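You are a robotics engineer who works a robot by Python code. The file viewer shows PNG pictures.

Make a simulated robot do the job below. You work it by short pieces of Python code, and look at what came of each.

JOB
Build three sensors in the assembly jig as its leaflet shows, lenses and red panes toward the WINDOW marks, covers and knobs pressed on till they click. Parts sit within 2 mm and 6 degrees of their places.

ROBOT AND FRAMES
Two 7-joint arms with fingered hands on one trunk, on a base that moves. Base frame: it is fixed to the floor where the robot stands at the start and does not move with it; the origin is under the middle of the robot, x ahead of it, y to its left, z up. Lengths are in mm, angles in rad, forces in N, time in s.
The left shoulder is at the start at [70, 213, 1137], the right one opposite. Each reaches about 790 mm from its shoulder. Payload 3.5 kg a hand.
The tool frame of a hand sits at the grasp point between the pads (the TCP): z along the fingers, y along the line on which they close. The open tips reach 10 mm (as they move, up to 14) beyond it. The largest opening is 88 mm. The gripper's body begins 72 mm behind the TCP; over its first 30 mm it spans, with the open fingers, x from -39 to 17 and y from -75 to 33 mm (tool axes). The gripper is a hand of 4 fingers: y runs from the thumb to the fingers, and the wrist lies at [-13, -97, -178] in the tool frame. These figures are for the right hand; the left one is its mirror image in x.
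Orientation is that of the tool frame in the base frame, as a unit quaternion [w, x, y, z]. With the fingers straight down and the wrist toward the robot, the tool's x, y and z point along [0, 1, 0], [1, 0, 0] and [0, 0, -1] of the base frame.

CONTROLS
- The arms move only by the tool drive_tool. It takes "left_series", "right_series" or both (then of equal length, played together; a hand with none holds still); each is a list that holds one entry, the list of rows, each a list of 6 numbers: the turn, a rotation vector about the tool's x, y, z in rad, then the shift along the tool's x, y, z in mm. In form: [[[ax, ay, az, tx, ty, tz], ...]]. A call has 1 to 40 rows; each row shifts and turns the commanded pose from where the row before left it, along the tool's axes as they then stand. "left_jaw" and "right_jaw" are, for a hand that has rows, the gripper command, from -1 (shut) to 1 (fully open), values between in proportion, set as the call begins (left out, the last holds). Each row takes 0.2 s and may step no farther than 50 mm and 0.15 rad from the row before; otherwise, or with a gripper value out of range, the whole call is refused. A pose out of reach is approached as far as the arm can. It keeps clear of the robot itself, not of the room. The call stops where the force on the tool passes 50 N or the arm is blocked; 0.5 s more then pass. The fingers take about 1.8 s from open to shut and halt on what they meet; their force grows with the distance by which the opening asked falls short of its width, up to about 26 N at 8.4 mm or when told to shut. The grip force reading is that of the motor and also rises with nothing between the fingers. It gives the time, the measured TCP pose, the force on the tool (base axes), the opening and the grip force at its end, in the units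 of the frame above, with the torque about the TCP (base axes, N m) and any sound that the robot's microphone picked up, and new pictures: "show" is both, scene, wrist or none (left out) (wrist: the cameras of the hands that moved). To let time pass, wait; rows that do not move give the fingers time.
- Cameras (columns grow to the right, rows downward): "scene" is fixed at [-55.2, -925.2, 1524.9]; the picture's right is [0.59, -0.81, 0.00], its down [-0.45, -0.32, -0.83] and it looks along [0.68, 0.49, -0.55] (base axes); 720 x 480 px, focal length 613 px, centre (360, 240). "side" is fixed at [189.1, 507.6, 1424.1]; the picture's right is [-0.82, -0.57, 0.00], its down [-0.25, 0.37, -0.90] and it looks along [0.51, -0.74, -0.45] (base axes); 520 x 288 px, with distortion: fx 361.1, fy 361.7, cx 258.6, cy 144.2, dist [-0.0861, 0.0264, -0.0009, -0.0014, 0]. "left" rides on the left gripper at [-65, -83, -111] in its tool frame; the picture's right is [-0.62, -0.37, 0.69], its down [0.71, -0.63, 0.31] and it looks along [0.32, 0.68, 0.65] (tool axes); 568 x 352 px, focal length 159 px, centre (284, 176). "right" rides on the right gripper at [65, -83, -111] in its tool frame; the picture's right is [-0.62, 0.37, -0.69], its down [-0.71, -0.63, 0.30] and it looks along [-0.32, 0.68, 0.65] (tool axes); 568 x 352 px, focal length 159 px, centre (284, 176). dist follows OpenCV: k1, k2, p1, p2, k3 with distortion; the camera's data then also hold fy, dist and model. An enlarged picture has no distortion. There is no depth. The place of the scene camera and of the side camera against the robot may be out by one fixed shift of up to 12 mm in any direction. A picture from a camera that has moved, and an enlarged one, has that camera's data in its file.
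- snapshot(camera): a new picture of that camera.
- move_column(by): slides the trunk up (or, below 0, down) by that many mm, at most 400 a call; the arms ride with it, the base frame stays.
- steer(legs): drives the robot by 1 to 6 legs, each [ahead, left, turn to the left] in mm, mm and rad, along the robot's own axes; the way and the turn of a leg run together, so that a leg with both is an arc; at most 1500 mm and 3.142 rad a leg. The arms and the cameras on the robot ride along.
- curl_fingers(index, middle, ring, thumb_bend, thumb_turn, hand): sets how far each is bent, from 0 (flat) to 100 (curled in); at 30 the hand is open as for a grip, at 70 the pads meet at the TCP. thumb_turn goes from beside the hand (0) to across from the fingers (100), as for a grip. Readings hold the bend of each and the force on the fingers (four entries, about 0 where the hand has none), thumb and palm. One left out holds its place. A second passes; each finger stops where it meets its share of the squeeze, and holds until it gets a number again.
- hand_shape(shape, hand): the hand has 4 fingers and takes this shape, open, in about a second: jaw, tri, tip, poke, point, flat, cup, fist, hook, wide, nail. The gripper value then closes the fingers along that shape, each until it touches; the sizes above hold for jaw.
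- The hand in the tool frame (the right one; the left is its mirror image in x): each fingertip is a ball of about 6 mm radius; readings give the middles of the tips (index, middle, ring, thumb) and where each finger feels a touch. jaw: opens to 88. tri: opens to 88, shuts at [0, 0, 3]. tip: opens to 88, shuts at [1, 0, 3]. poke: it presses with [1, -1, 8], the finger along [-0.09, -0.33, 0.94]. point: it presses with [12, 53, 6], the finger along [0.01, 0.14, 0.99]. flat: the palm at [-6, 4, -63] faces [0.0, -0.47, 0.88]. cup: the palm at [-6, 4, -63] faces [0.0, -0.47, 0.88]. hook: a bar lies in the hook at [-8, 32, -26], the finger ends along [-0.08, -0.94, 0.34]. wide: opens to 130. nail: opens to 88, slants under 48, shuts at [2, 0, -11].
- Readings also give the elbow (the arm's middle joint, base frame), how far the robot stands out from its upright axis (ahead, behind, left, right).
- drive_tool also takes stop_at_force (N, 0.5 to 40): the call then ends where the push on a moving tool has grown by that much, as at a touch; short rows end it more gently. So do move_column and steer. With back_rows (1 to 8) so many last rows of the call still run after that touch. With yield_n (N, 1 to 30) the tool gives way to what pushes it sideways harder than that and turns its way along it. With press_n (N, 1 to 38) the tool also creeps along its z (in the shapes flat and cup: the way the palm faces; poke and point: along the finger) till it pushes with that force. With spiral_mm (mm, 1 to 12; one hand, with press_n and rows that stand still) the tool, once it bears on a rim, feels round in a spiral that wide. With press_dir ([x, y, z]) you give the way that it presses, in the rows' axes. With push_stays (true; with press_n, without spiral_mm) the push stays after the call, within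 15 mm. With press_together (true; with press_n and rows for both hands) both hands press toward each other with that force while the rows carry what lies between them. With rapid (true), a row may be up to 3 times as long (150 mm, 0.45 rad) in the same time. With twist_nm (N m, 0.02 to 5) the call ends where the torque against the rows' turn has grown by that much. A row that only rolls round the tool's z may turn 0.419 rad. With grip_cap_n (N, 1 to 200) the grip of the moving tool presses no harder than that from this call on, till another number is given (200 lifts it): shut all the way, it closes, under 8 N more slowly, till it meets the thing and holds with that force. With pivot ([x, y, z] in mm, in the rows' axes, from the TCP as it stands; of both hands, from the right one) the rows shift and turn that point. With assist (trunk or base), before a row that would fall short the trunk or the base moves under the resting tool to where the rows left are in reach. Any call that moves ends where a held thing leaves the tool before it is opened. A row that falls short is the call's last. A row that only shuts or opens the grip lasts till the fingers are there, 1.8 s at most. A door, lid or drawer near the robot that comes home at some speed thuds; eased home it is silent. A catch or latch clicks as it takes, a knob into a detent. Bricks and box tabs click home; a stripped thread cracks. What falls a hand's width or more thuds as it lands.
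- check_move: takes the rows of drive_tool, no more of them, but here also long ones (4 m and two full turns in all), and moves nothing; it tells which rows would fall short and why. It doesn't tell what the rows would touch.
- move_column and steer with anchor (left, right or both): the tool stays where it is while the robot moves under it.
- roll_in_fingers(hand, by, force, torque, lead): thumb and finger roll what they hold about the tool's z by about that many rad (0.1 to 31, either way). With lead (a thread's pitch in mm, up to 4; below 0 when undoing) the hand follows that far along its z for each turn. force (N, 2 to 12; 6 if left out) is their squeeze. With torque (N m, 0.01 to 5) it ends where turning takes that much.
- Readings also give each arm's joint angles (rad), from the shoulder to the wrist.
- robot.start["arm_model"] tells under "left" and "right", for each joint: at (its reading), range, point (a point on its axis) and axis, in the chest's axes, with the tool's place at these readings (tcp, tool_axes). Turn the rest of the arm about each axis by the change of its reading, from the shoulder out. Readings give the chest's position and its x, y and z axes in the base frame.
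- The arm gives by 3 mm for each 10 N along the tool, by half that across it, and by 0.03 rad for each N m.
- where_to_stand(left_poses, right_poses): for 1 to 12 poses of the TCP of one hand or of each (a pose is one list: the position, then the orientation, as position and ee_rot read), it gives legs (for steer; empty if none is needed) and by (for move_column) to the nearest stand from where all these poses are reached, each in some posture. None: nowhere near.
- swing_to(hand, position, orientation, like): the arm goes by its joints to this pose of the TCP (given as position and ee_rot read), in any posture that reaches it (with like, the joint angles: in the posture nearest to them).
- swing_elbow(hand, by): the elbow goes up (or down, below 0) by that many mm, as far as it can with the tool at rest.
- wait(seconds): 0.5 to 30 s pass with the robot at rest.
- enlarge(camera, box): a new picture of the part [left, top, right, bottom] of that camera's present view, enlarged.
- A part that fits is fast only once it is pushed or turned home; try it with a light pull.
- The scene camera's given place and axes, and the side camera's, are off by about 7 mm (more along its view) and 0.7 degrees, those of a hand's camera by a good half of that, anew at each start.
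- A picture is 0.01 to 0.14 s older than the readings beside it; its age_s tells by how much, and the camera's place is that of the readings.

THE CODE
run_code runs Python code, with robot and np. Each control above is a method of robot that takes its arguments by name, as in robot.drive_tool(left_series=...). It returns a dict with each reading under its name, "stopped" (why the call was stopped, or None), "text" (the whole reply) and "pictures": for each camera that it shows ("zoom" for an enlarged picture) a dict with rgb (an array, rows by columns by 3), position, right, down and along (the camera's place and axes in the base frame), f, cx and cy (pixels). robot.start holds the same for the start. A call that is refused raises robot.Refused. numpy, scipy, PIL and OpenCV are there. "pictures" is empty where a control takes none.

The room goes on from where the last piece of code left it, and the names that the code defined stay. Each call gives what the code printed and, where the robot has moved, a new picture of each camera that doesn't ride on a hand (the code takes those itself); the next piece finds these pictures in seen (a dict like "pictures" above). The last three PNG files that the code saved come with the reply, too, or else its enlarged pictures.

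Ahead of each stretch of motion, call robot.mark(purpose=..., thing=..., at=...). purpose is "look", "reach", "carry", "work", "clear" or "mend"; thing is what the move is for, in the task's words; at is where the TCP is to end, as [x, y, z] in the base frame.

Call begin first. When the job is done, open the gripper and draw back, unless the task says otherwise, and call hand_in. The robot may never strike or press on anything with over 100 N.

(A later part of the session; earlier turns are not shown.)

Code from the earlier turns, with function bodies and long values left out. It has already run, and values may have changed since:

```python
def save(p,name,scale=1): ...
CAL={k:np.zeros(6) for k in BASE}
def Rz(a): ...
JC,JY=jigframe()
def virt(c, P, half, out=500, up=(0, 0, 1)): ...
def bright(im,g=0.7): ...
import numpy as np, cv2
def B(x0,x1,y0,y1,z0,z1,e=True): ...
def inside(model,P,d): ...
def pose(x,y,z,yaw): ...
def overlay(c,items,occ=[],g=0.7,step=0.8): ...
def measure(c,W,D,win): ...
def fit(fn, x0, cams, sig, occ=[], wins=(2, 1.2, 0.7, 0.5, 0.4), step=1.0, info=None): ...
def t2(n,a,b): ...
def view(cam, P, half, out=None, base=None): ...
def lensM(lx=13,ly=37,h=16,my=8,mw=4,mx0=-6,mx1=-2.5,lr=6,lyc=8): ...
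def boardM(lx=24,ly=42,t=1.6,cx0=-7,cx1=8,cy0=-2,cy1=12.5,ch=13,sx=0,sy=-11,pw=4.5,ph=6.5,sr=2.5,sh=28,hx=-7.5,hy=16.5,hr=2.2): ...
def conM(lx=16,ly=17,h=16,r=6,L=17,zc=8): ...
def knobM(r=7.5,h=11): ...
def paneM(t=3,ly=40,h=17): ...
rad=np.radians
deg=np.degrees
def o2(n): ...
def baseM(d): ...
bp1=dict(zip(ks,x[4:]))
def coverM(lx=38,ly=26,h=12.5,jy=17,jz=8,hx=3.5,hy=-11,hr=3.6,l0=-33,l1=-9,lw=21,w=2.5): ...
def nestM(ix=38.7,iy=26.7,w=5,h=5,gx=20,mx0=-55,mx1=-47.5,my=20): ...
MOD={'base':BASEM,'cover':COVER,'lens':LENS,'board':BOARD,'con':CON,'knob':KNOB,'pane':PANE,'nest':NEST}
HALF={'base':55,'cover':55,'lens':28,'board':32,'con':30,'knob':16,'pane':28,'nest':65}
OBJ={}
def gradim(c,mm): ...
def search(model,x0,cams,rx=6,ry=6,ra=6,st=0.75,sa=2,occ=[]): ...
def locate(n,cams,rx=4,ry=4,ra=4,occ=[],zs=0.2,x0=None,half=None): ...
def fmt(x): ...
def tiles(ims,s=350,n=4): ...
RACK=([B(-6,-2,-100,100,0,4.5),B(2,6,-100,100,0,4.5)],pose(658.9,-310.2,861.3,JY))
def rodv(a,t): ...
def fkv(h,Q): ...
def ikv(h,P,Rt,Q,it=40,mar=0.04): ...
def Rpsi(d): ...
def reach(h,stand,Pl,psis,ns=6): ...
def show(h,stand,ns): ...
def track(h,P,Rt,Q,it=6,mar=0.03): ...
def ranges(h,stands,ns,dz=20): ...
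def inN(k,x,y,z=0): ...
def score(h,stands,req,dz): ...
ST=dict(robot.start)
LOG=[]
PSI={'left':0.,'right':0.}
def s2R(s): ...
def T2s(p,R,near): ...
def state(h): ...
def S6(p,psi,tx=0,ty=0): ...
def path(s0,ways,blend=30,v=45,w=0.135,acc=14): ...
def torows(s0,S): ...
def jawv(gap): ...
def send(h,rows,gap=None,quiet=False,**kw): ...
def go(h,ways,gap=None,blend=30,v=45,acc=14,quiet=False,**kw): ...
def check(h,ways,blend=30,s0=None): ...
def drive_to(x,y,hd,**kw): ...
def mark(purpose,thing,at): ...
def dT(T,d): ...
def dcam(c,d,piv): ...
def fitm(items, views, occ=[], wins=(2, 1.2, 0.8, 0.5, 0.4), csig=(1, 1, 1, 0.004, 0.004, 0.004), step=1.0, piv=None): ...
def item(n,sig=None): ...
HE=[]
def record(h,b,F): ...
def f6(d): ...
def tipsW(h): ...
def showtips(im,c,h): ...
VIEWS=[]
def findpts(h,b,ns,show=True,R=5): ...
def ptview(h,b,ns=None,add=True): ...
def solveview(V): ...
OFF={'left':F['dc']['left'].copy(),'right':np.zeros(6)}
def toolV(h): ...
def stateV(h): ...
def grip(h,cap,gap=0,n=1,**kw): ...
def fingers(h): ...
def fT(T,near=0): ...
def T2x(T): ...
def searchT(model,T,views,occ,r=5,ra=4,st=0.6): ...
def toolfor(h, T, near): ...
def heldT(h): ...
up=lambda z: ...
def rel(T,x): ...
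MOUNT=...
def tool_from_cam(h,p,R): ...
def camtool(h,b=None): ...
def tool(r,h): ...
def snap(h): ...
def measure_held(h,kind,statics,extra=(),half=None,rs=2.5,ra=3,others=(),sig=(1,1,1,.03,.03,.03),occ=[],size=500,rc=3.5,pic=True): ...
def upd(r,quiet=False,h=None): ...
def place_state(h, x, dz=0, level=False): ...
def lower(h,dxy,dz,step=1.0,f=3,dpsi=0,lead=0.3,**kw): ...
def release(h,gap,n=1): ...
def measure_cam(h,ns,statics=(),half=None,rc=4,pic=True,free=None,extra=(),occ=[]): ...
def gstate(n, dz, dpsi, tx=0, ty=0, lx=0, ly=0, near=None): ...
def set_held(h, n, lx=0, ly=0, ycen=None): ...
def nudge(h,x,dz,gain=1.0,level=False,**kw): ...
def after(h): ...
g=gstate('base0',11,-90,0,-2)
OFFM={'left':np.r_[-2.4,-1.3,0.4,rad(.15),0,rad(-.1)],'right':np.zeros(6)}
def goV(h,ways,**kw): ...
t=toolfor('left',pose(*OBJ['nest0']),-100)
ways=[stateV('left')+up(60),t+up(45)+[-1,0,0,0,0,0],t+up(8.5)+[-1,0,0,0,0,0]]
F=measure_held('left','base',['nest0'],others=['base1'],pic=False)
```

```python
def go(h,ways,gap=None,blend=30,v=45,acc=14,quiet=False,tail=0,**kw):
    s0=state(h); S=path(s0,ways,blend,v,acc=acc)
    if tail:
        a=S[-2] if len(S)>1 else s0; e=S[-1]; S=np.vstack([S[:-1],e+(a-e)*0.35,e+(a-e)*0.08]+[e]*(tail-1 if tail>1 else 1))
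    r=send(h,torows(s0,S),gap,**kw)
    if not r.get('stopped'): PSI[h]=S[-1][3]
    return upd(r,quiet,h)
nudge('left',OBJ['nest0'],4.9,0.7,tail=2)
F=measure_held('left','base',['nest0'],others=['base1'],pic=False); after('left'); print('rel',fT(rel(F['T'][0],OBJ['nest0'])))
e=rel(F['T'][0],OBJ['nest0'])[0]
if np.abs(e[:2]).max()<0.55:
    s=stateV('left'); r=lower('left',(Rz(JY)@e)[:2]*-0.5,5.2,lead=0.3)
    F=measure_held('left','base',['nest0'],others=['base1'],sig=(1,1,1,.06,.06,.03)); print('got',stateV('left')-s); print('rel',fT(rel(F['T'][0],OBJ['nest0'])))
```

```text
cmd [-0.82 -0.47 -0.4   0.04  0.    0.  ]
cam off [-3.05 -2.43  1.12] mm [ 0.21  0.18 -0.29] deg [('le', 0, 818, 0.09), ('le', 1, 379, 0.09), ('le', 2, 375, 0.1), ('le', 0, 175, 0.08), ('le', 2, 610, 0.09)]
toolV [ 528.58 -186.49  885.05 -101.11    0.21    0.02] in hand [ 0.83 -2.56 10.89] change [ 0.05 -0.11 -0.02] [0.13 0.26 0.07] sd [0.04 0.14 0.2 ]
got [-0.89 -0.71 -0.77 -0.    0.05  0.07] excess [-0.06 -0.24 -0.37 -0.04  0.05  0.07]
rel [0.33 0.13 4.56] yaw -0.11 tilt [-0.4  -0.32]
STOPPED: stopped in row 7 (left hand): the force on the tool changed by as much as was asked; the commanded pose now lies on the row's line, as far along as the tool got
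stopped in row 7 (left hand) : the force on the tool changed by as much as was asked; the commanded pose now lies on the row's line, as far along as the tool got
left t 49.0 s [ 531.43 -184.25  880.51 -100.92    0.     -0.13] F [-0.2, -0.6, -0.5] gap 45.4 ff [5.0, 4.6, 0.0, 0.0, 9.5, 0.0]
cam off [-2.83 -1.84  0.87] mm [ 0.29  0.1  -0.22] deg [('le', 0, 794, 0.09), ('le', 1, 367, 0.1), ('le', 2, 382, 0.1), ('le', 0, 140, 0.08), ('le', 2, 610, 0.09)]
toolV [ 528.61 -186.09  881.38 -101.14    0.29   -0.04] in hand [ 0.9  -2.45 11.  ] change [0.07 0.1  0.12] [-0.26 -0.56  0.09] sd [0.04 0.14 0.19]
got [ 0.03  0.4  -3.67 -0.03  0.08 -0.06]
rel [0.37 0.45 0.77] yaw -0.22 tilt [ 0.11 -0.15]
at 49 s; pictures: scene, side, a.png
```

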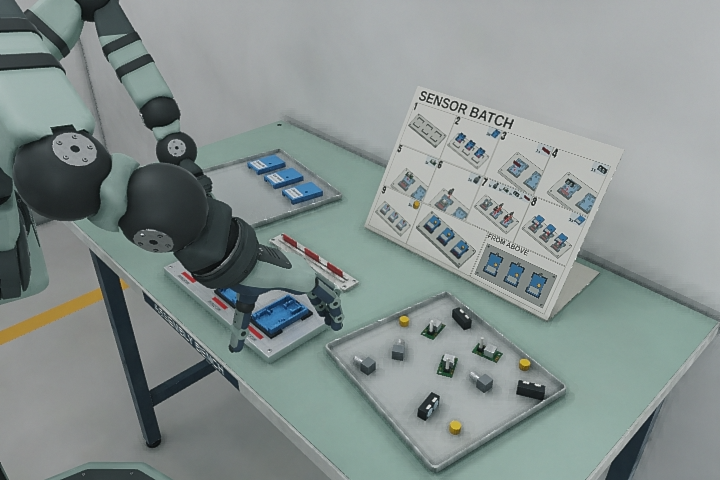

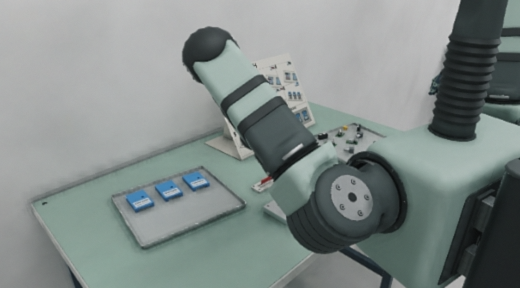

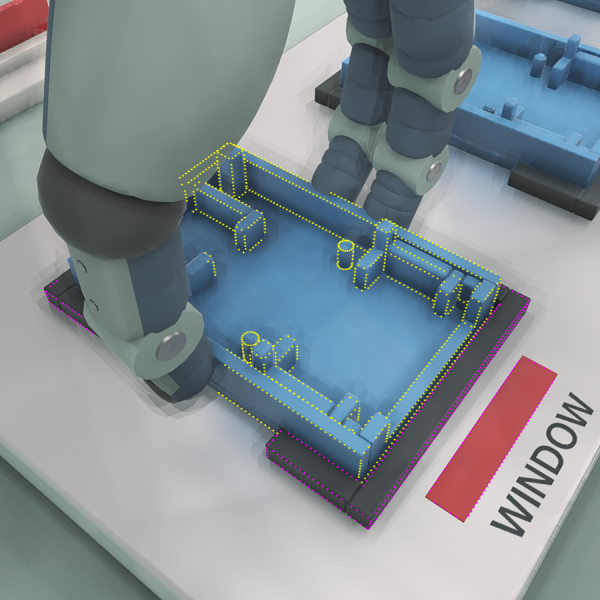

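```python
OBJ['base0']=np.r_[F['T'][0][0][:2],870.0,T2x(F['T'][0])[3]]
bx,by,bh=ST['robot x, y, heading']; park=S6(np.r_[bx,by,0]+Rz(bh)@[240,490,1070],deg(bh))
ways=[stateV('left')+up(80),park]
if 'every row is in reach' in check('left',ways,60):
    mark('clear','sensor base',park); release('left',65)
    r=goV('left',ways,blend=60); print(r['left_joint angles'],r['left_elbow'])
    mark('reach','red pane',OBJ['pane0'][:3]+[0,0,15])
    r=drive_to(60,-270,20)
    r=upd(robot.move_column(by=120)); print(r['chest position'],r['trunk travel left (down, up)'])
```

```text
16 rows: left hand would fall short: row 6, 7, 8, 9 (row 6: joint 4 at its end (1 is at the shoulder); short by 15.0 mm and 0.035 rad; another posture of the arm reaches the last pose; with assist the robot looks for a place from which the rows are in reach)
left fingertips at the last pose, as now bent (base frame): [[613.0, 290.0, 1066.0], [619.0, 303.0, 1066.0], [596.0, 328.0, 1124.0], [563.0, 321.0, 1067.0]]
at 49 s; pictures: scene, side
```

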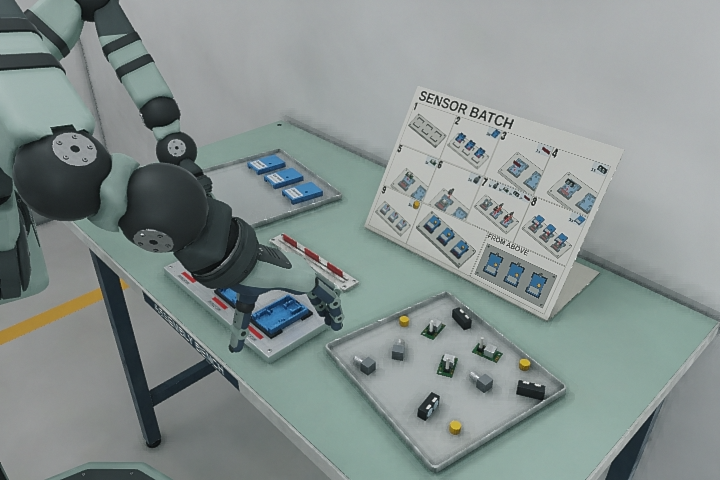

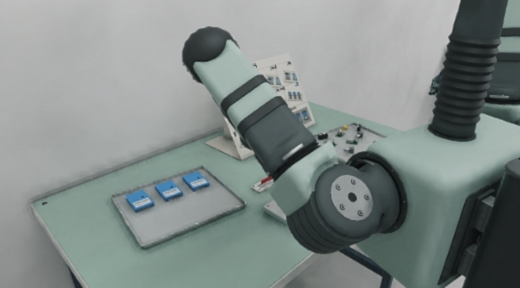

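```python
park=S6(np.r_[bx,by,0]+Rz(bh)@[260,500,1080],deg(bh)+10)
ways=[stateV('left')+up(80),S6([690,50,1050],-55),park]
if 'every row is in reach' in check('left',ways,[50,150]):
    mark('clear','sensor base',park); release('left',65)
    r=goV('left',ways,blend=[50,150]); print(r['left_joint angles'],r['left_elbow'])
    mark('reach','red pane',OBJ['pane0'][:3]+[0,0,15])
    r=drive_to(60,-270,20)
    r=upd(robot.move_column(by=120)); print(r['chest position'],r['trunk travel left (down, up)'])
```

```text
17 rows: every row is in reach
left fingertips at the last pose, as now bent (base frame): [[638.0, 295.0, 1076.0], [642.0, 309.0, 1076.0], [614.0, 330.0, 1134.0], [583.0, 317.0, 1077.0]]
left t 50.5 s [ 531.37 -185.1   881.29 -100.95   -0.02   -0.07] F [0.0, -0.28, 0.27] gap 64.0 ff [0.0, 0.0, 0.1, 0.0, 0.1, 0.0]
left t 55.5 s [ 613.56  311.43 1079.86  -14.38   -0.26   -0.09] F [0.5, -0.3, 0.4] gap 64.1 ff [0.1, 0.0, 0.0, 0.0, 0.1, 0.0]
[2.782, 0.157, -1.677, 2.138, -1.176, -0.393, -0.719] [443.3, 150.7, 1404.1]
left t 58.4 s [ 131.1   287.2  1080.27   30.01   -0.11   -0.23] F [0.3, -1.2, 0.0] gap 64.1 ff [0.0, 0.0, 0.1, 0.1, 0.0, 0.0]
right t 58.4 s [ 528.33 -586.12 1102.67   19.96   -0.      0.02] F [0.6, 1.1, -0.4] gap 87.6 ff [0.0, 0.0, 0.0, 0.0, 0.0, 0.0]
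[59.5, -273.2, 0.349] [60.9, -273.0, 1136.9]
left t 60.5 s [ 133.07  287.13 1198.33   30.     -0.15   -0.26] F [-0.7, -0.2, 0.4] gap 64.1 ff [0.0, 0.0, 0.0, 0.2, 0.0, 0.1]
right t 60.5 s [ 529.78 -585.27 1221.48   19.88   -0.      0.07] F [0.5, -0.5, -0.9] gap 87.6 ff [0.0, 0.0, 0.0, 0.0, 0.1, 0.0]
[62.7, -270.8, 1256.2] [-820.0, 20.0]
at 60 s; pictures: scene, side
```

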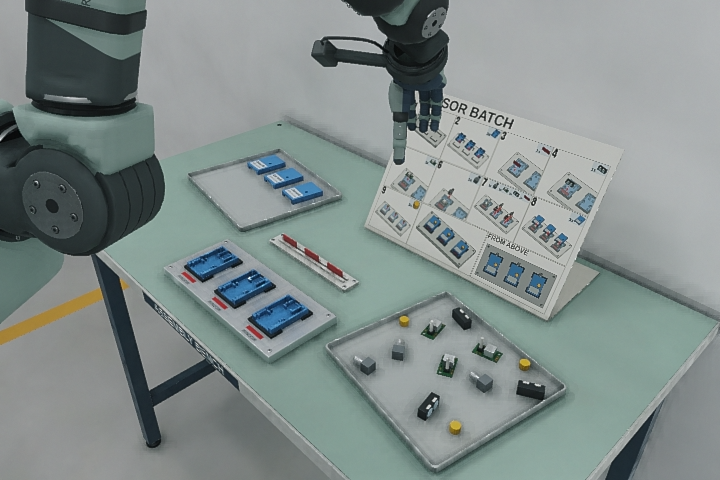

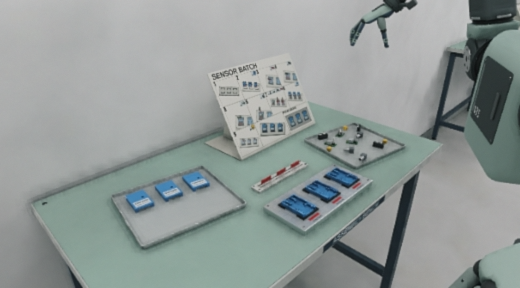

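```python
CLOSE=F['views'][0]; TCL=F['T'][0]
ims=[];VBs={}
for k in range(3):
    n='base%d'%k; x,i,vs=locate(n,['scene','side'],1.5,1.5,1,occ=[item('nest%d'%k)[:2]],zs=.5); OBJ[n]=x; VBs[k]=vs; print(n,fT(rel(pose(*x),OBJ['nest%d'%k])),i)
# express the close view in base2's frame so that all views fit one model
def moved(c,Ta,Tb):
    R=Tb[1]@Ta[1].T; o=dict(c); o['position']=Tb[0]+R@(c['position']-Ta[0])
    for k in('right','down','along'): o[k]=R@c[k]
    return o
T2_=pose(*OBJ['base2']); allv=[moved(CLOSE,TCL,T2_)]+[moved(v,pose(*OBJ['base%d'%k]),T2_) for k in range(3) for v in VBs[k]]; allv[0]['w']=2
ks=list(bp1); x,i=fit(lambda x:(baseM(dict(zip(ks,x))),T2_),list(bp1.values()),allv,[.4]*len(ks),wins=(.8,.5,.4),occ=[item('nest2')[:2]],step=1.5)
bp2=dict(zip(ks,x)); print(i,{k:round(float(v),2) for k,v in bp2.items()})
P=TCL[0]+TCL[1]@[-28,0,8]; c=dict(CLOSE); c1=virt(c,P,30,900)
v=view('scene',inN(2,-25,0,8)[:3],33,900)
save(np.hstack([bright(c1['rgb']),bright(v['rgb'])])[100:800],'a.png',0.85)
```

```text
base0 [0.13 0.5  0.28] yaw 0.06 tilt [0. 0.] [('scene', 992, 0.08), ('side', 916, 0.11)]
base1 [ 0.08 -0.04  0.28] yaw 0.23 tilt [0. 0.] [('scene', 1007, 0.08), ('side', 885, 0.1)]
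base2 [0.26 0.46 0.27] yaw 0.04 tilt [0. 0.] [('scene', 1025, 0.09), ('side', 868, 0.08)]
[('left', 621, 0.06), ('scene', 658, 0.06), ('side', 627, 0.08), ('scene', 667, 0.06), ('side', 625, 0.08), ('scene', 681, 0.06), ('side', 610, 0.07)] {'lx': 37.93, 'ly': 25.9, 'h': 12.27, 'fl': 3.64, 'w': 2.86, 'sill': 5.11, 'jy': 17.13, 'ny': 6.65, 'nz': 5.7, 'rh': 10.29, 'prx0': -31.08, 'prx1': -28.15, 'pry': 16.6, 'lrx0': -13.44, 'lrx1': -10.56, 'lry': 12.49, 'sry': 19.17, 'sry1': 22.0, 'cx0': 15.15, 'cx1': 18.1, 'cyi': 5.27, 'cy0': 9.31, 'cy1': 12.33, 'px': -5.04, 'py': 16.56, 'pr': 1.82, 'ph': 9.23, 'cpx': 31.98, 'cpy': 19.99, 'cpw': 2.23, 'cph': 15.75, 'fpx': -11.79, 'fpy': 20.7, 'fpw': 1.42}
at 60 s; pictures: a.png
```

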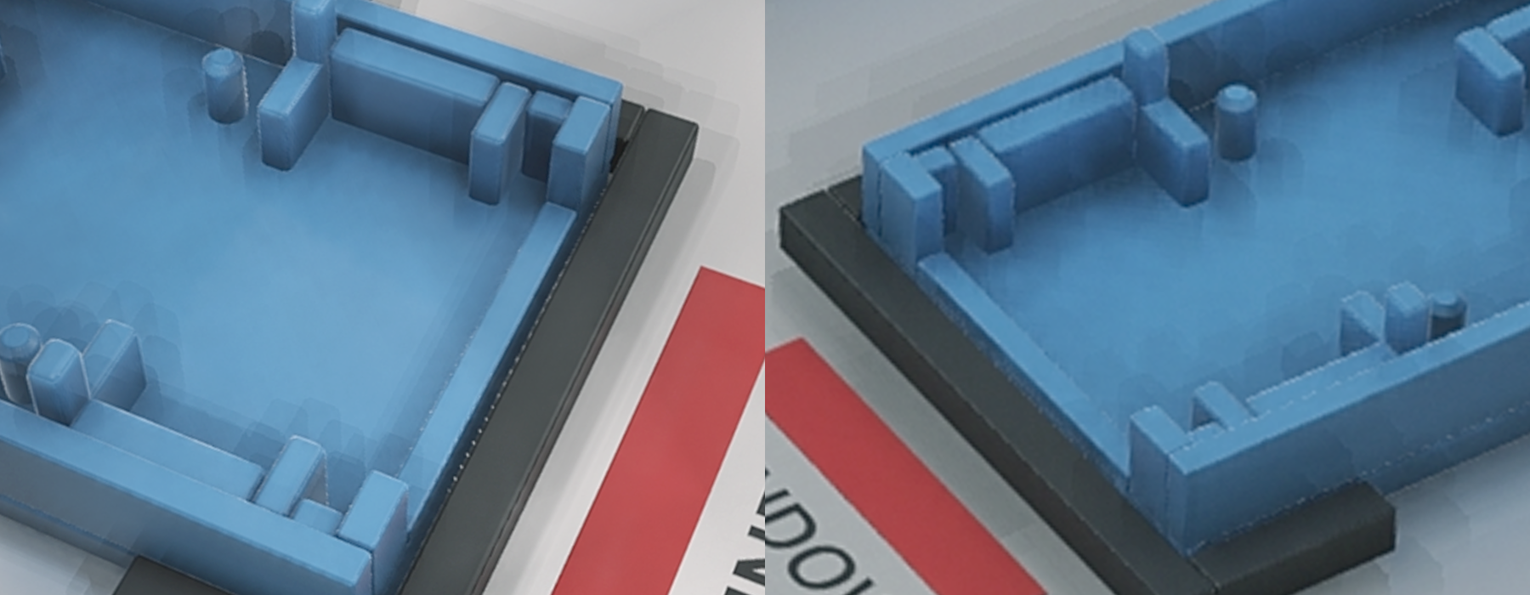

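```python
bp2.update(fl=3.2); 
def baseM2(d): return baseM(d)+[B(-35.1,d['prx0'],s*20.7,s*23,d['fl'],d['rh']) for s in (1,-1)]
BASEM=MOD['base']=baseM2(bp2)
HALF['rack']=40
h='right'; g=gstate('pane0',15,0,0,-1); print(g)
ways=[g+up(70),g+up(18)]
if 'every row is in reach' in check(h,ways,50):
    mark('reach','red pane',g)
    upd(robot.hand_shape(shape='tri',hand=h),h=h)
    r=goV(h,ways,gap=20,blend=50,tail=3); print(r['right_fingertips'],r['right_joint angles'])
    b=snap(h); V,ims=ptview(h,b); d,e=solveview(V); print(list(V['obs']),f6(d),e); save(tiles(ims,160,8),'b.png'); save(b,'c.png',1.5)
    OFF[h]=d; F=measure_cam(h,['pane0','cover2'],occ=[RACK],extra=['scene','side'],half=40); print(stateV(h)-g)
```

```text
[ 672.25 -245.63  876.3   -11.24    0.      0.  ]
14 rows: right hand would fall short: row 7 (row 7: the arm would meet the robot's body; short by 11.0 mm and 0.017 rad; another posture of the arm reaches the last pose; with assist the robot looks for a place from which the rows are in reach)
right fingertips at the last pose, as now bent (base frame): [[718.0, -250.0, 894.0], [716.0, -264.0, 893.0], [713.0, -278.0, 896.0], [620.0, -236.0, 895.0]]
at 60 s; pictures: scene, side
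```

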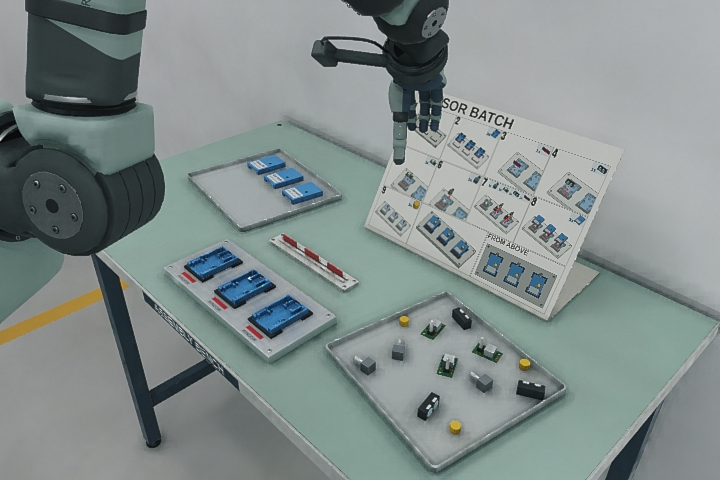

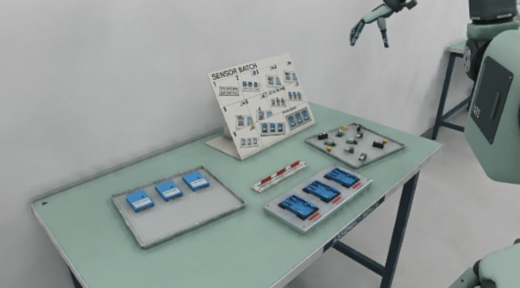

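```python
def chk(h,ways,blend=50):
    s0=state(h); S=path(s0,ways,blend)
    if len(S)>40: S=S[np.linspace(0,len(S)-1,40).round().astype(int)]
    t=robot.check_move(**{h+'_series':[torows(s0,S)]})['text'].split('\n')[0]; return len(S),t,S
via=S6([600,-450,1000],15)
def seat(k,kind):
    o=OBJ['base%d'%k]; lx={'pane':-33.1,'lens':-20.8,'board':2.2,'con':26.55,'cover':0}[kind]; z=3.0 if kind!='cover' else 12.3
    return np.r_[o[:3]+Rz(o[3])@[lx,0,z],o[3]]
pp=lambda k,kind,psi,dz=20: S6(seat(k,kind)[:3]+[0,0,dz],psi)
print(chk(h,[via,g+up(60),g+up(18)],[100,50])[:2])
print(chk(h,[via,g+up(60),g,g+up(50),pp(0,'pane',-11,60),pp(0,'pane',-11,14)],[100,30,0,30,30])[:2])
for n,psi in [('lens0',179.8),('lens0',-0.2),('lens1',-119.5),('lens2',-72.6),('con0',112),('con1',173.6),('con2',165)]:
    a=S6(OBJ[n][:3]+[0,0,16],psi)
    for k in (0,2):
        print(n,psi,k,chk(h,[via,a+up(60),a,a+up(60),pp(k,'lens',79.3,70),pp(k,'lens',79.3,16)],[100,30,0,30,30])[:2])
```

```text
(15, 'every row is in reach')
(21, 'every row is in reach')
lens0 179.8 0 (40, 'every row is in reach')
lens0 179.8 2 (40, 'every row is in reach')
lens0 -0.2 0 (28, 'every row is in reach')
lens0 -0.2 2 (27, 'every row is in reach')
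lens1 -119.5 0 (40, 'every row is in reach')
lens1 -119.5 2 (40, 'every row is in reach')
lens2 -72.6 0 (40, 'every row is in reach')
lens2 -72.6 2 (40, 'every row is in reach')
con0 112 0 (32, 'every row is in reach')
con0 112 2 (28, 'every row is in reach')
con1 173.6 0 (40, 'every row is in reach')
con1 173.6 2 (40, 'every row is in reach')
con2 165 0 (40, 'every row is in reach')
con2 165 2 (40, 'every row is in reach')
at 60 s; pictures: scene, side
```

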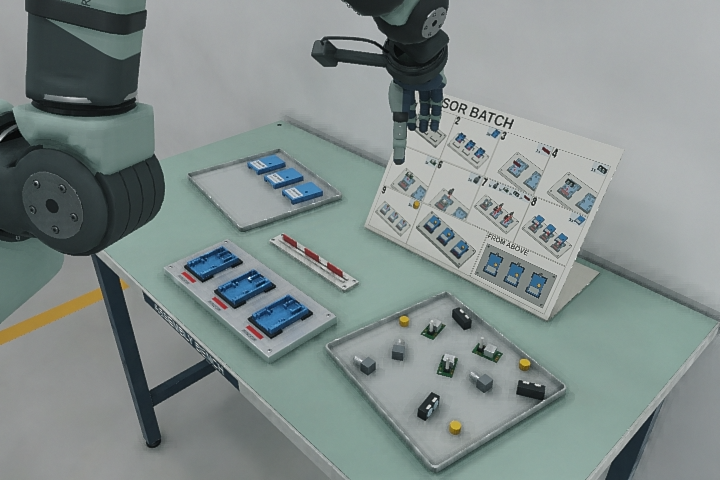

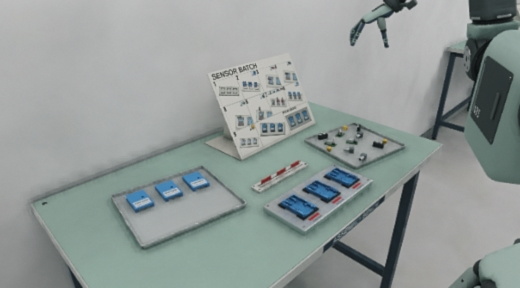

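```python
mark('reach','red pane',g)
upd(robot.hand_shape(shape='tri',hand=h),h=h)
r=goV(h,[via,g+up(60),g+up(18)],gap=20,blend=[100,50],tail=3); print(r['right_fingertips'],r['right_joint angles'])
b=snap(h); V,ims=ptview(h,b); d,e=solveview(V); print(list(V['obs']),f6(d),e); save(tiles(ims,160,8),'b.png'); save(b,'c.png',1.5)
OFF[h]=d; F=measure_cam(h,['pane0','cover2'],occ=[RACK],extra=['scene','side'],half=40); print(stateV(h)-g)
```

```text
right t 61.4 s [ 529.43 -585.55 1222.02   19.86    0.02    0.04] F [-0.1, -0.9, 0.4] gap 86.1 ff [0.0, 0.1, 0.0, 0.1, 0.0, 0.0]
right t 65.8 s [ 669.52 -247.45  895.35  -11.02   -0.14    0.2 ] F [-0.3, 0.7, -0.7] gap 22.0 ff [0.1, 0.0, 0.1, 0.0, 0.0, 0.0]
[[6.6, 15.4, 3.2], [-7.1, 16.9, 3.3], [-21.0, -5.4, -46.8], [0.2, -17.1, 2.5]] [1.918, -0.169, 0.147, 1.518, 0.494, 0.112, 0.658]
['j1', 'r1', 'r2', 'r3', 'r0', 'h1', 'h2'] [-0.4   0.01  0.59] mm [-0.07 -0.03 -0.07] deg [ 0.09  0.   -0.2  -0.    0.05 -0.1   0.04 -0.01  0.09  0.37 -0.09  0.01 -0.04 -0.06]
cam off [ 0.94  0.5  -0.9 ] mm [-0.03 -0.14 -0.17] deg [('ri', 0, 86, 0.13), ('ri', 1, 564, 0.05), ('sc', 0, 91, 0.09), ('si', 0, 85, 0.11)]
toolV [ 670.46 -246.95  894.45  -11.19   -0.17    0.06]
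[-1.79 -1.31 18.15  0.05 -0.17  0.06]
at 66 s; pictures: scene, side, b.png, c.png, a.png
```

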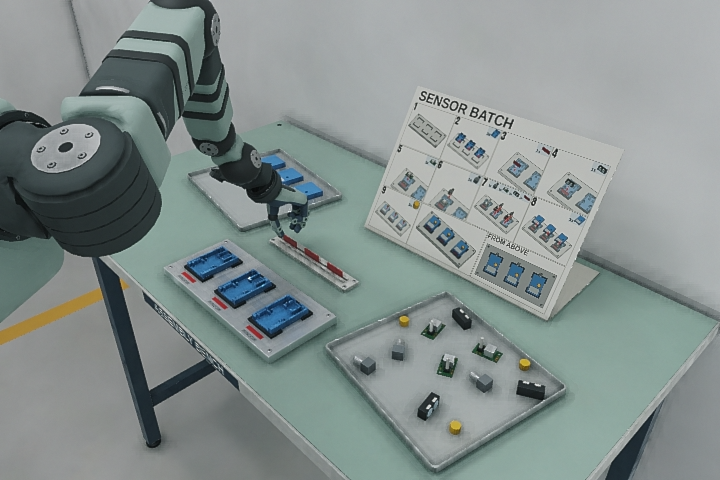

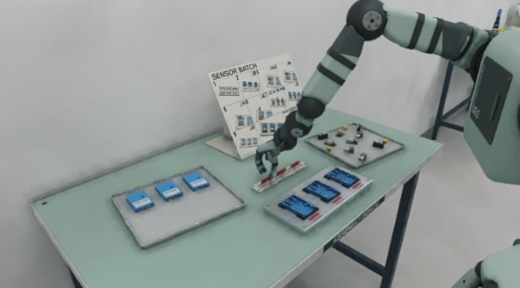

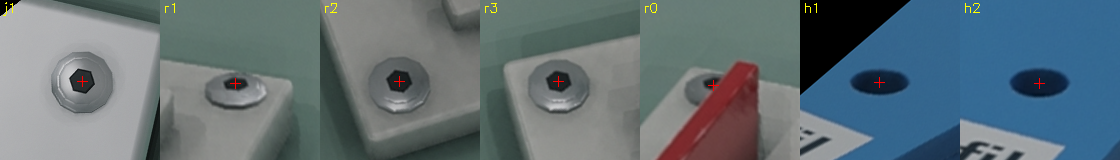

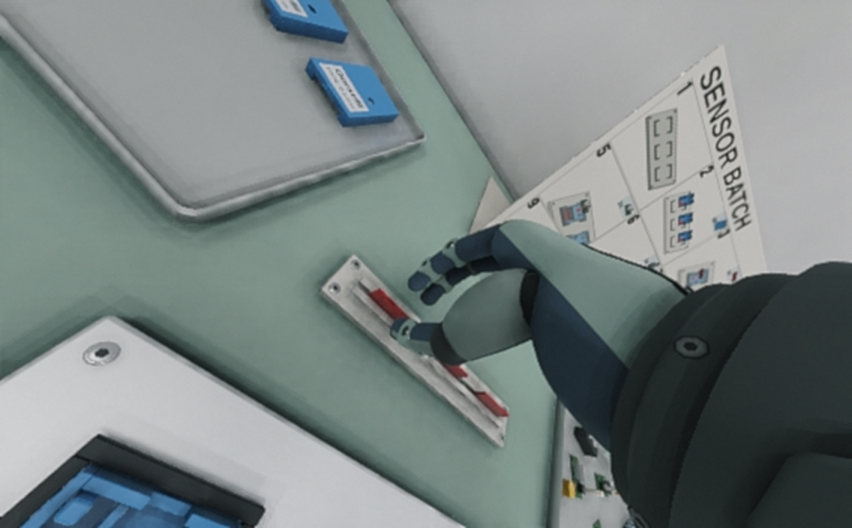

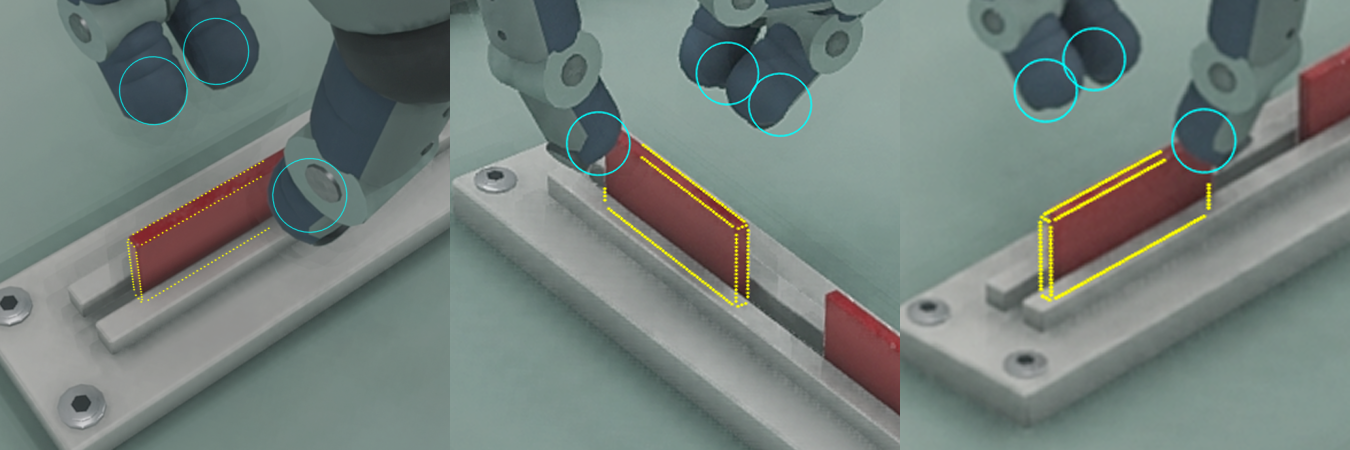

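```python
VIEWS[-1]['obs'].pop('r0'); HE.pop(); d,e=solveview(VIEWS[-1]); OFF[h]=d; OFFM[h]=np.r_[-0.4,0,0.5,0,0,0]; print(f6(d),stateV(h)-g)
g[2]=876.0
r=goV(h,[g+up(8),g],acc=7,blend=4,tail=1); print(stateV(h)-g)
r=grip(h,8); set_held(h,'pane0')
b=snap(h); vs=[view(c,OBJ['pane0'][:3]+[0,0,12],30,base=b if c==h else None) for c in [h,'scene','side']]
save(tiles([overlay(v,[item('pane0')[:2]],[RACK,fingers(h)],step=2) for v in vs],450,3),'a.png')
```

```text
[-0.34 -0.03  0.56] mm [-0.01  0.01 -0.06] deg [-3.08 -1.84 19.61  0.16 -0.14  0.21]
right t 67.0 s [ 672.45 -243.85  875.1   -11.11    0.02   -0.19] F [-0.3, 0.9, 1.1] gap 22.0 ff [0.0, 0.1, 0.1, 0.0, 0.1, 0.1]
[-0.21  1.78 -0.4   0.13  0.02 -0.19]
right t 68.9 s [ 672.7  -243.99  875.29  -11.11    0.05   -0.22] F [0.2, 0.07, 0.06] gap 1.5 ff [3.3, 3.6, 0.1, 0.1, 6.1, 0.1]
tips [[7.0, 4.9, 3.0], [-7.8, 4.5, 3.1], [-20.7, -6.4, -50.4], [0.3, -7.1, 2.2]]
predicted in hand [-1.64 -1.2  14.48]
at 69 s; pictures: scene, side, a.png
```

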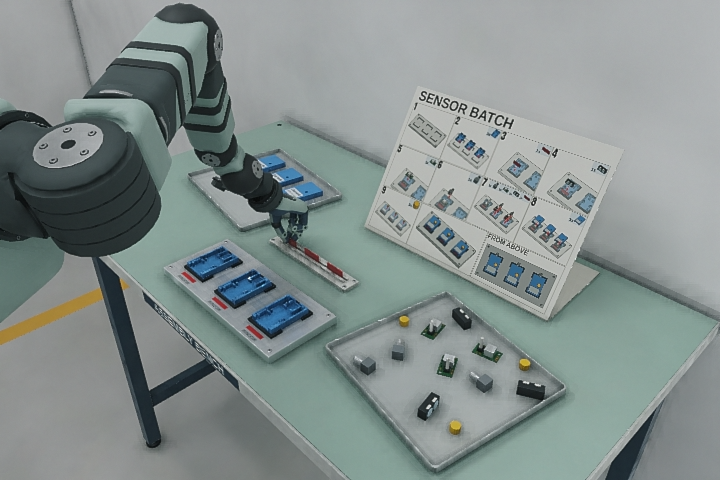

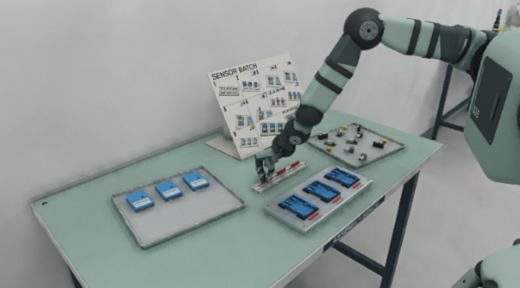

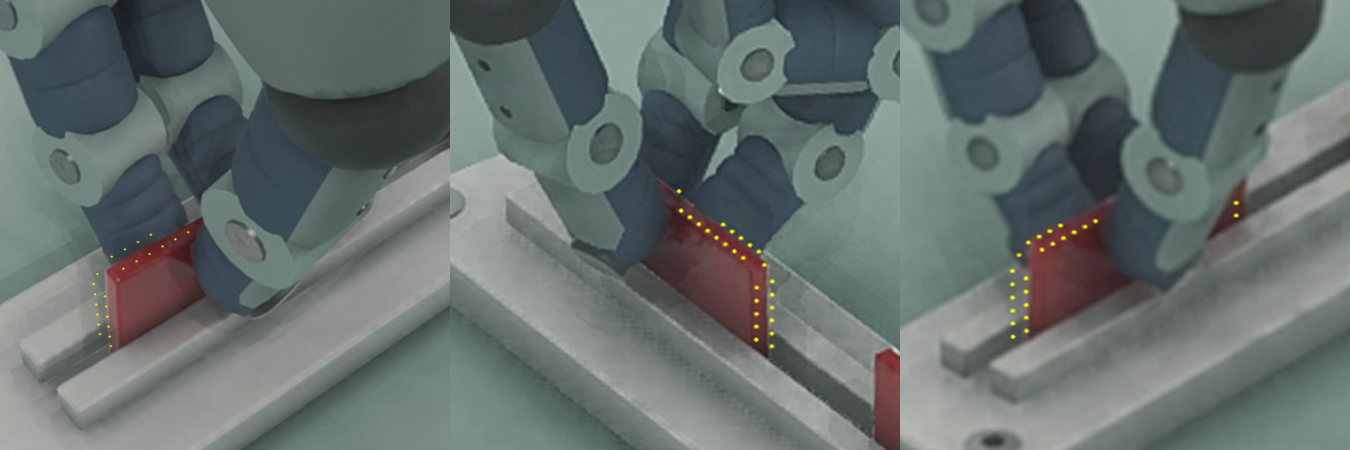

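```python
st=seat(0,'pane'); t=toolfor(h,pose(*st),-11); mark('carry','red pane',t)
r=goV(h,[stateV(h)+up(50),t+up(45),t+up(15)],blend=[25,22],acc=10,tail=3); print(stateV(h)-t,r['right_fingertips'])
F=measure_held(h,'pane',['base0','nest0'],extra=['scene','side'],half=45,ra=6,sig=(1.5,1.5,1.5,.08,.08,.08)); print('rel',fT(rel(F['T'][0],st)))
```

```text
right t 71.7 s [ 498.12 -175.08  902.1   -10.58    0.04   -0.21] F [-0.8, 0.0, 0.3] gap 1.4 ff [3.4, 3.2, 0.0, 0.1, 6.6, 0.0]
[-0.92  1.13 15.22 -0.08 -0.02  0.01] [[7.0, 4.9, 3.0], [-7.6, 4.2, 2.9], [-21.5, -4.5, -55.0], [0.3, -7.1, 2.2]]
cam off [ 0.53 -1.42  0.35] mm [-0.   -0.01  0.12] deg [('ri', 0, 83, 0.03), ('ri', 1, 538, 0.09), ('ri', 2, 357, 0.05), ('sc', 0, 89, 0.12), ('sc', 1, 457, 0.09), ('sc', 2, 331, 0.08), ('si', 0, 83, 0.12), ('si', 1, 471, 0.12), ('si', 2, 320, 0.1)]
toolV [ 498.65 -176.5   902.45  -10.46    0.04   -0.22] in hand [-2.25 -4.19 13.02] change [-0.61 -2.99 -1.46] [ 1.56 -0.65  2.28] sd [0.07 0.15 0.11]
rel [-2.93 -0.91 16.51] yaw -2.25 tilt [1.56 0.64]
at 72 s; pictures: scene, side, a.png
```

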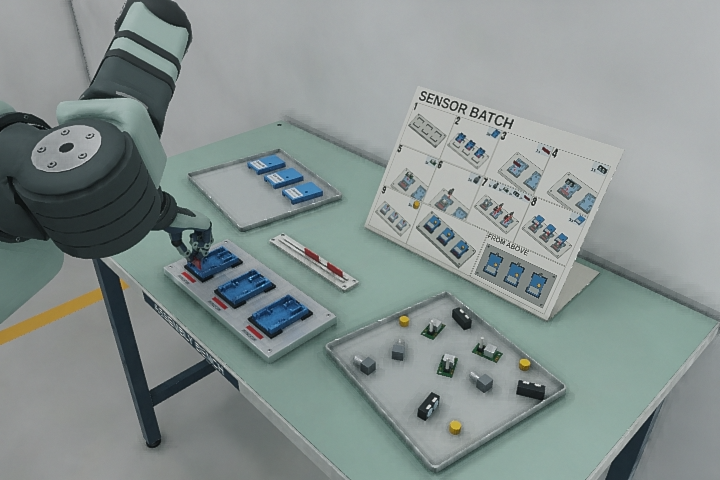

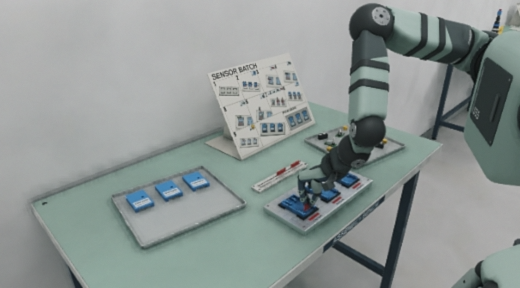

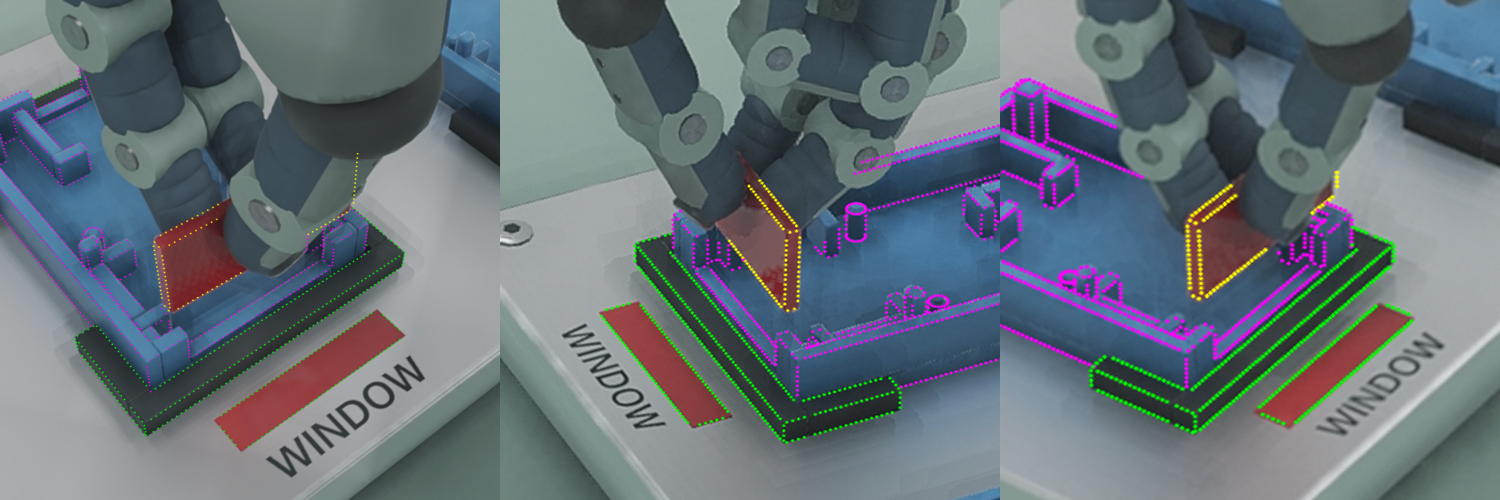

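```python
nudge(h,st,10.8,0.9,level=True,tail=2)
F=measure_held(h,'pane',['base0','nest0'],extra=['scene','side'],half=45,rs=1.5,ra=2,sig=(1,1,1,.03,.03,.03),pic=False); after(h); print('rel',fT(rel(F['T'][0],st)))
```

```text
cmd [ 2.35  0.39 -5.58  2.24  0.41 -1.64]
cam off [ 1.   -0.84  0.55] mm [ 0.   -0.08  0.11] deg [('ri', 0, 84, 0.08), ('ri', 1, 539, 0.09), ('ri', 2, 358, 0.05), ('sc', 0, 88, 0.1), ('sc', 1, 402, 0.1), ('sc', 2, 333, 0.09), ('si', 0, 77, 0.11), ('si', 1, 447, 0.11), ('si', 2, 324, 0.07)]
toolV [ 501.37 -175.96  897.2    -8.66    0.57   -1.94] in hand [-2.31 -4.19 12.92] change [-0.06  0.   -0.1 ] [-0.11 -0.32 -0.01] sd [0.07 0.15 0.11]
got [ 2.73  0.54 -5.25  1.8   0.54 -1.72] excess [ 0.38  0.15  0.33 -0.44  0.13 -0.08]
rel [ 0.09  0.13 11.22] yaw -0.44 tilt [-0.17  0.16]
at 73 s; pictures: scene, side, a.png
```

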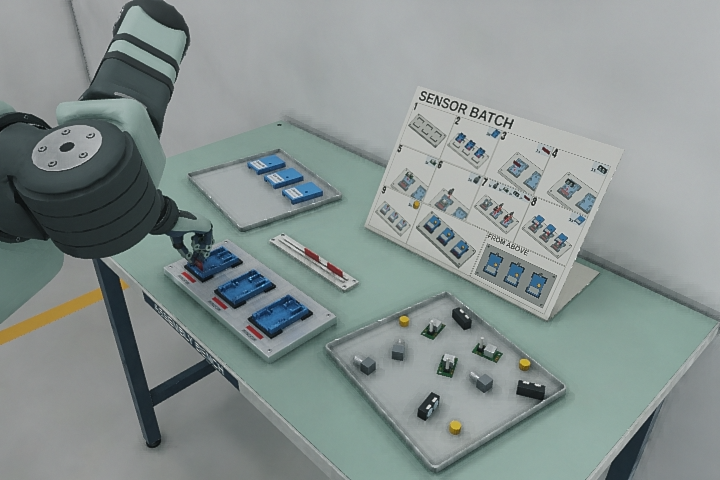

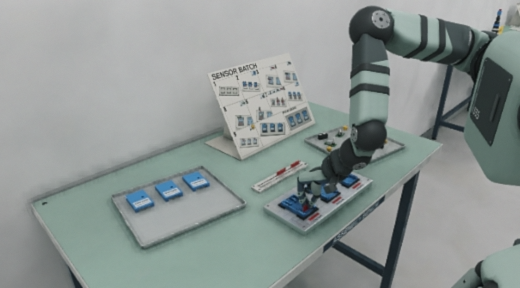

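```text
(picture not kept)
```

```python
def lower(h,dxy,dz,step=1.2,f=3,dpsi=0,lead=0.5,still=1,**kw):
    s0=state(h); n=max(1,int(np.ceil((dz-lead)/step))); a=s0+np.r_[dxy[0],dxy[1],-lead,dpsi,0,0]
    S=[a]+[a+up(-(dz-lead)*(i+1)/n) for i in range(n)]; S+=[S[-1]]*still
    r=send(h,torows(s0,S),stop_at_force=f,**kw); r=upd(r,h=h); OFF[h]=OFFM[h].copy(); return r
def upd(r,quiet=False,h=None):
    ST.update({k:v for k,v in r.items() if k!='pictures'}); LOG.append({k:v for k,v in r.items() if k!='pictures'})
    if r.get('stopped'): print('STOPPED:',r['stopped'][:110])
    for k,v in r.items():
        if k not in robot.start and k!='pictures' and not any(s in k for s in('touch','mean force','joints allow','stopped in')): print(k,':',v)
    if not quiet:
        for hh in ([h] if h else ['left','right']): print(hh,'t',r['time_s'],'s',np.round(state(hh),1),'F',r.get(hh+'_mean force',r[hh+'_wrist_force']),'gap',r[hh+'_finger_gap'],'ff',r[hh+'_finger forces'])
    return r
OFFM[h]=np.r_[0.5,-0.8,0.5,0,0,0]
s=stateV(h); r=lower(h,[-.05,-.1],11.4,dpsi=0.4)
F=measure_held(h,'pane',['base0','nest0'],extra=['scene','side'],half=45,rs=2,ra=2,sig=(1,1,1,.05,.05,.03)); print('got',stateV(h)-s); print('rel',fT(rel(F['T'][0],st)))
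```

```text
right t 75.9 s [ 501.  -176.4  887.4   -8.3    0.5   -1.9] F [0.4, 0.0, 1.5] gap 1.3 ff [3.4, 3.2, 0.0, 0.1, 6.4, 0.0]
cam off [ 0.58  0.2  -0.52] mm [-0.06  0.09  0.18] deg [('ri', 0, 57, 0.08), ('ri', 1, 428, 0.1), ('ri', 2, 342, 0.05), ('sc', 0, 69, 0.15), ('sc', 1, 339, 0.11), ('sc', 2, 327, 0.07), ('si', 0, 50, 0.19), ('si', 1, 338, 0.14), ('si', 2, 336, 0.09)]
toolV [ 501.59 -176.23  886.89   -8.15    0.42   -1.79] in hand [-2.35 -4.26 12.39] change [-0.04 -0.07 -0.52] [-0.14 -0.23 -0.48] sd [0.11 0.27 0.16]
got [  0.21  -0.27 -10.31   0.51  -0.15   0.16]
rel [ 0.26 -0.22  1.46] yaw 0.54 tilt [-0.22  0.6 ]
at 76 s; pictures: scene, side, a.png
```

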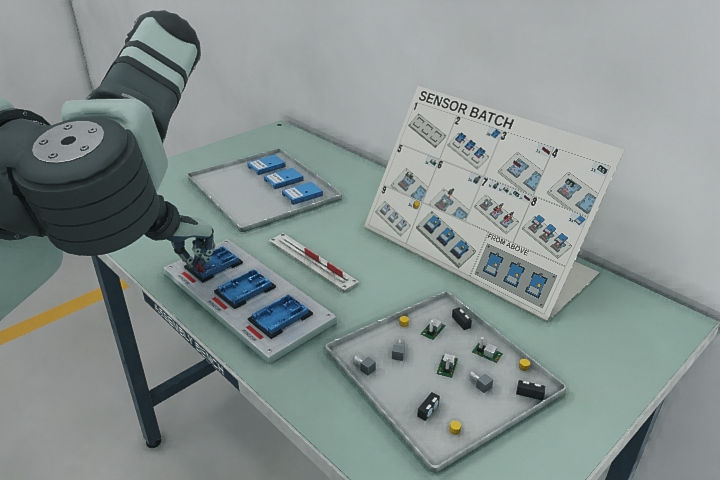

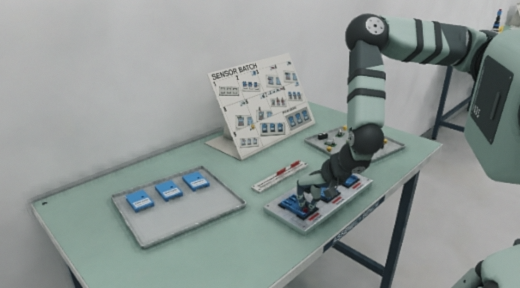

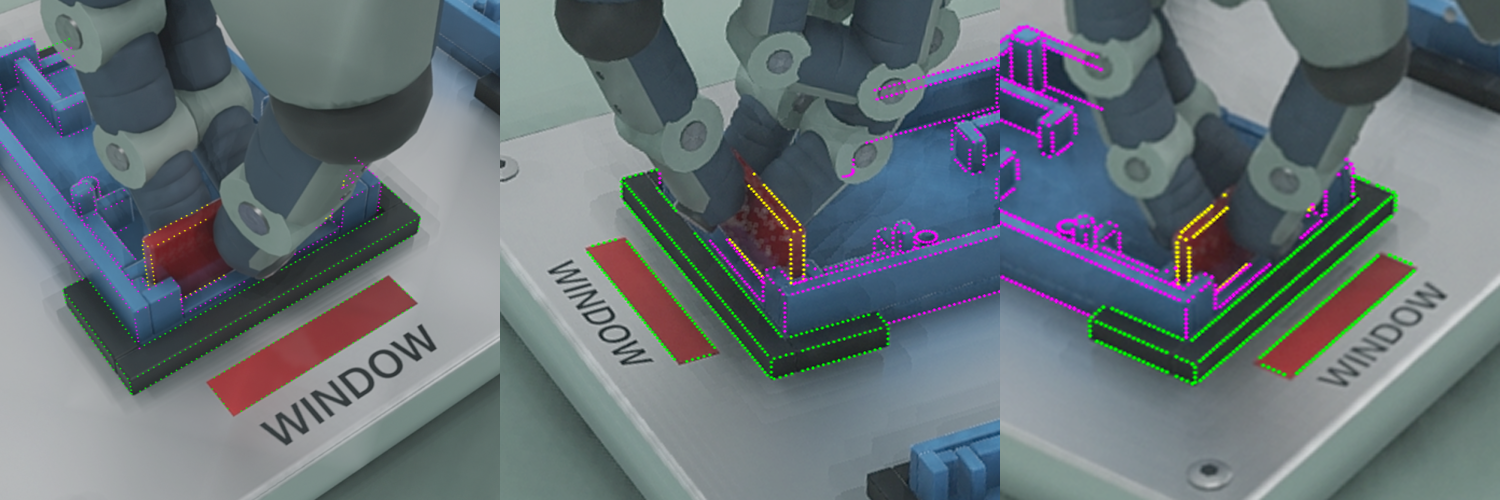

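```python
OBJ['pane0']=np.r_[F['T'][0][0],T2x(F['T'][0])[3]]
CAL['right'][3:]+=MOUNT['right'][1].T@[0,2.0,0]; OFFM[h]=np.r_[-1.5,-0.4,0.5,0,0,0]; OFF[h]=OFFM[h].copy(); HE_R0=len(HE)
g=gstate('lens0',16.6,90,0,-0.5,near=180); print(g)
s=stateV(h); ways=[s+up(55),S6([480,-450,960],70),g+up(65),g+up(26)]; bl=[30,120,35]
n,txt,_=chk(h,ways,bl); print(n,txt)
if txt=='every row is in reach':
    mark('clear','red pane',s+up(40)); release(h,13)
    mark('reach','lens block',g)
    r=goV(h,ways,blend=bl,tail=1); print(r['right_joint angles'])
    r=upd(robot.hand_shape(shape='tip',hand=h),h=h); print(r['right_fingertips'])
    F=measure_cam(h,['lens0','knob2','con2','board0','con1'],extra=['scene','side'],half=65); print(stateV(h)-g)
    x,i,vs=locate('pane0',['scene','side'],1.5,1.5,2,occ=[item('base0')[:2]],zs=2); print(fT(rel(pose(*x),seat(0,'pane'))),i); OBJ['pane0']=x
    save(tiles([overlay(v,[item('pane0')[:2]],[item('base0')[:2]]) for v in vs],400),'b.png')
```

```text
[ 473.56 -670.55  874.35  179.77    0.      0.  ]
29 every row is in reach
right t 77.4 s [ 501.  -176.7  886.9   -8.3    0.5   -1.8] F [0.1, 0.0, 0.58] gap 13.3 ff [0.0, 0.0, 0.0, 0.1, 0.0, 0.0]
right t 85.1 s [ 477.6 -669.5  897.6  179.9    0.1    0.1] F [-0.2, -0.9, -0.3] gap 13.3 ff [0.0, 0.0, 0.0, 0.1, 0.0, 0.0]
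[1.6, 0.374, -1.054, 1.374, -1.178, -0.763, -2.941]
right t 86.0 s [ 477.6 -669.6  897.6  179.9    0.1    0.1] F [0.3, -0.1, -0.2] gap 78.9 ff [0.1, 0.0, 0.1, 0.0, 0.1, 0.0]
[[1.1, 46.1, 3.1], [-7.8, -2.6, -37.8], [-20.9, -5.4, -46.4], [0.5, -49.1, 2.2]]
cam off [-2.96  2.35  0.36] mm [ 0.07 -0.08  0.08] deg [('ri', 0, 296, 0.08), ('ri', 1, 77, 0.06), ('ri', 1, 77, 0.09), ('ri', 2, 139, 0.11), ('ri', 3, 356, 0.08), ('ri', 4, 141, 0.09), ('sc', 0, 273, 0.06), ('sc', 1, 78, 0.08), ('sc', 2, 46, 0.15), ('sc', 3, 144, 0.1), ('si', 0, 201, 0.12), ('si', 1, 60, 0.14), ('si', 4, 153, 0.11)]
toolV [ 474.67 -667.25  897.94  179.95    0.18    0.02]
[ 1.11  3.3  23.59  0.18  0.18  0.02]
[ 0.31 -0.45  1.55] yaw -0.20 tilt [0. 0.] [('scene', 139, 0.09), ('side', 134, 0.13)]
at 86 s; pictures: scene, side, a.png, b.png
```

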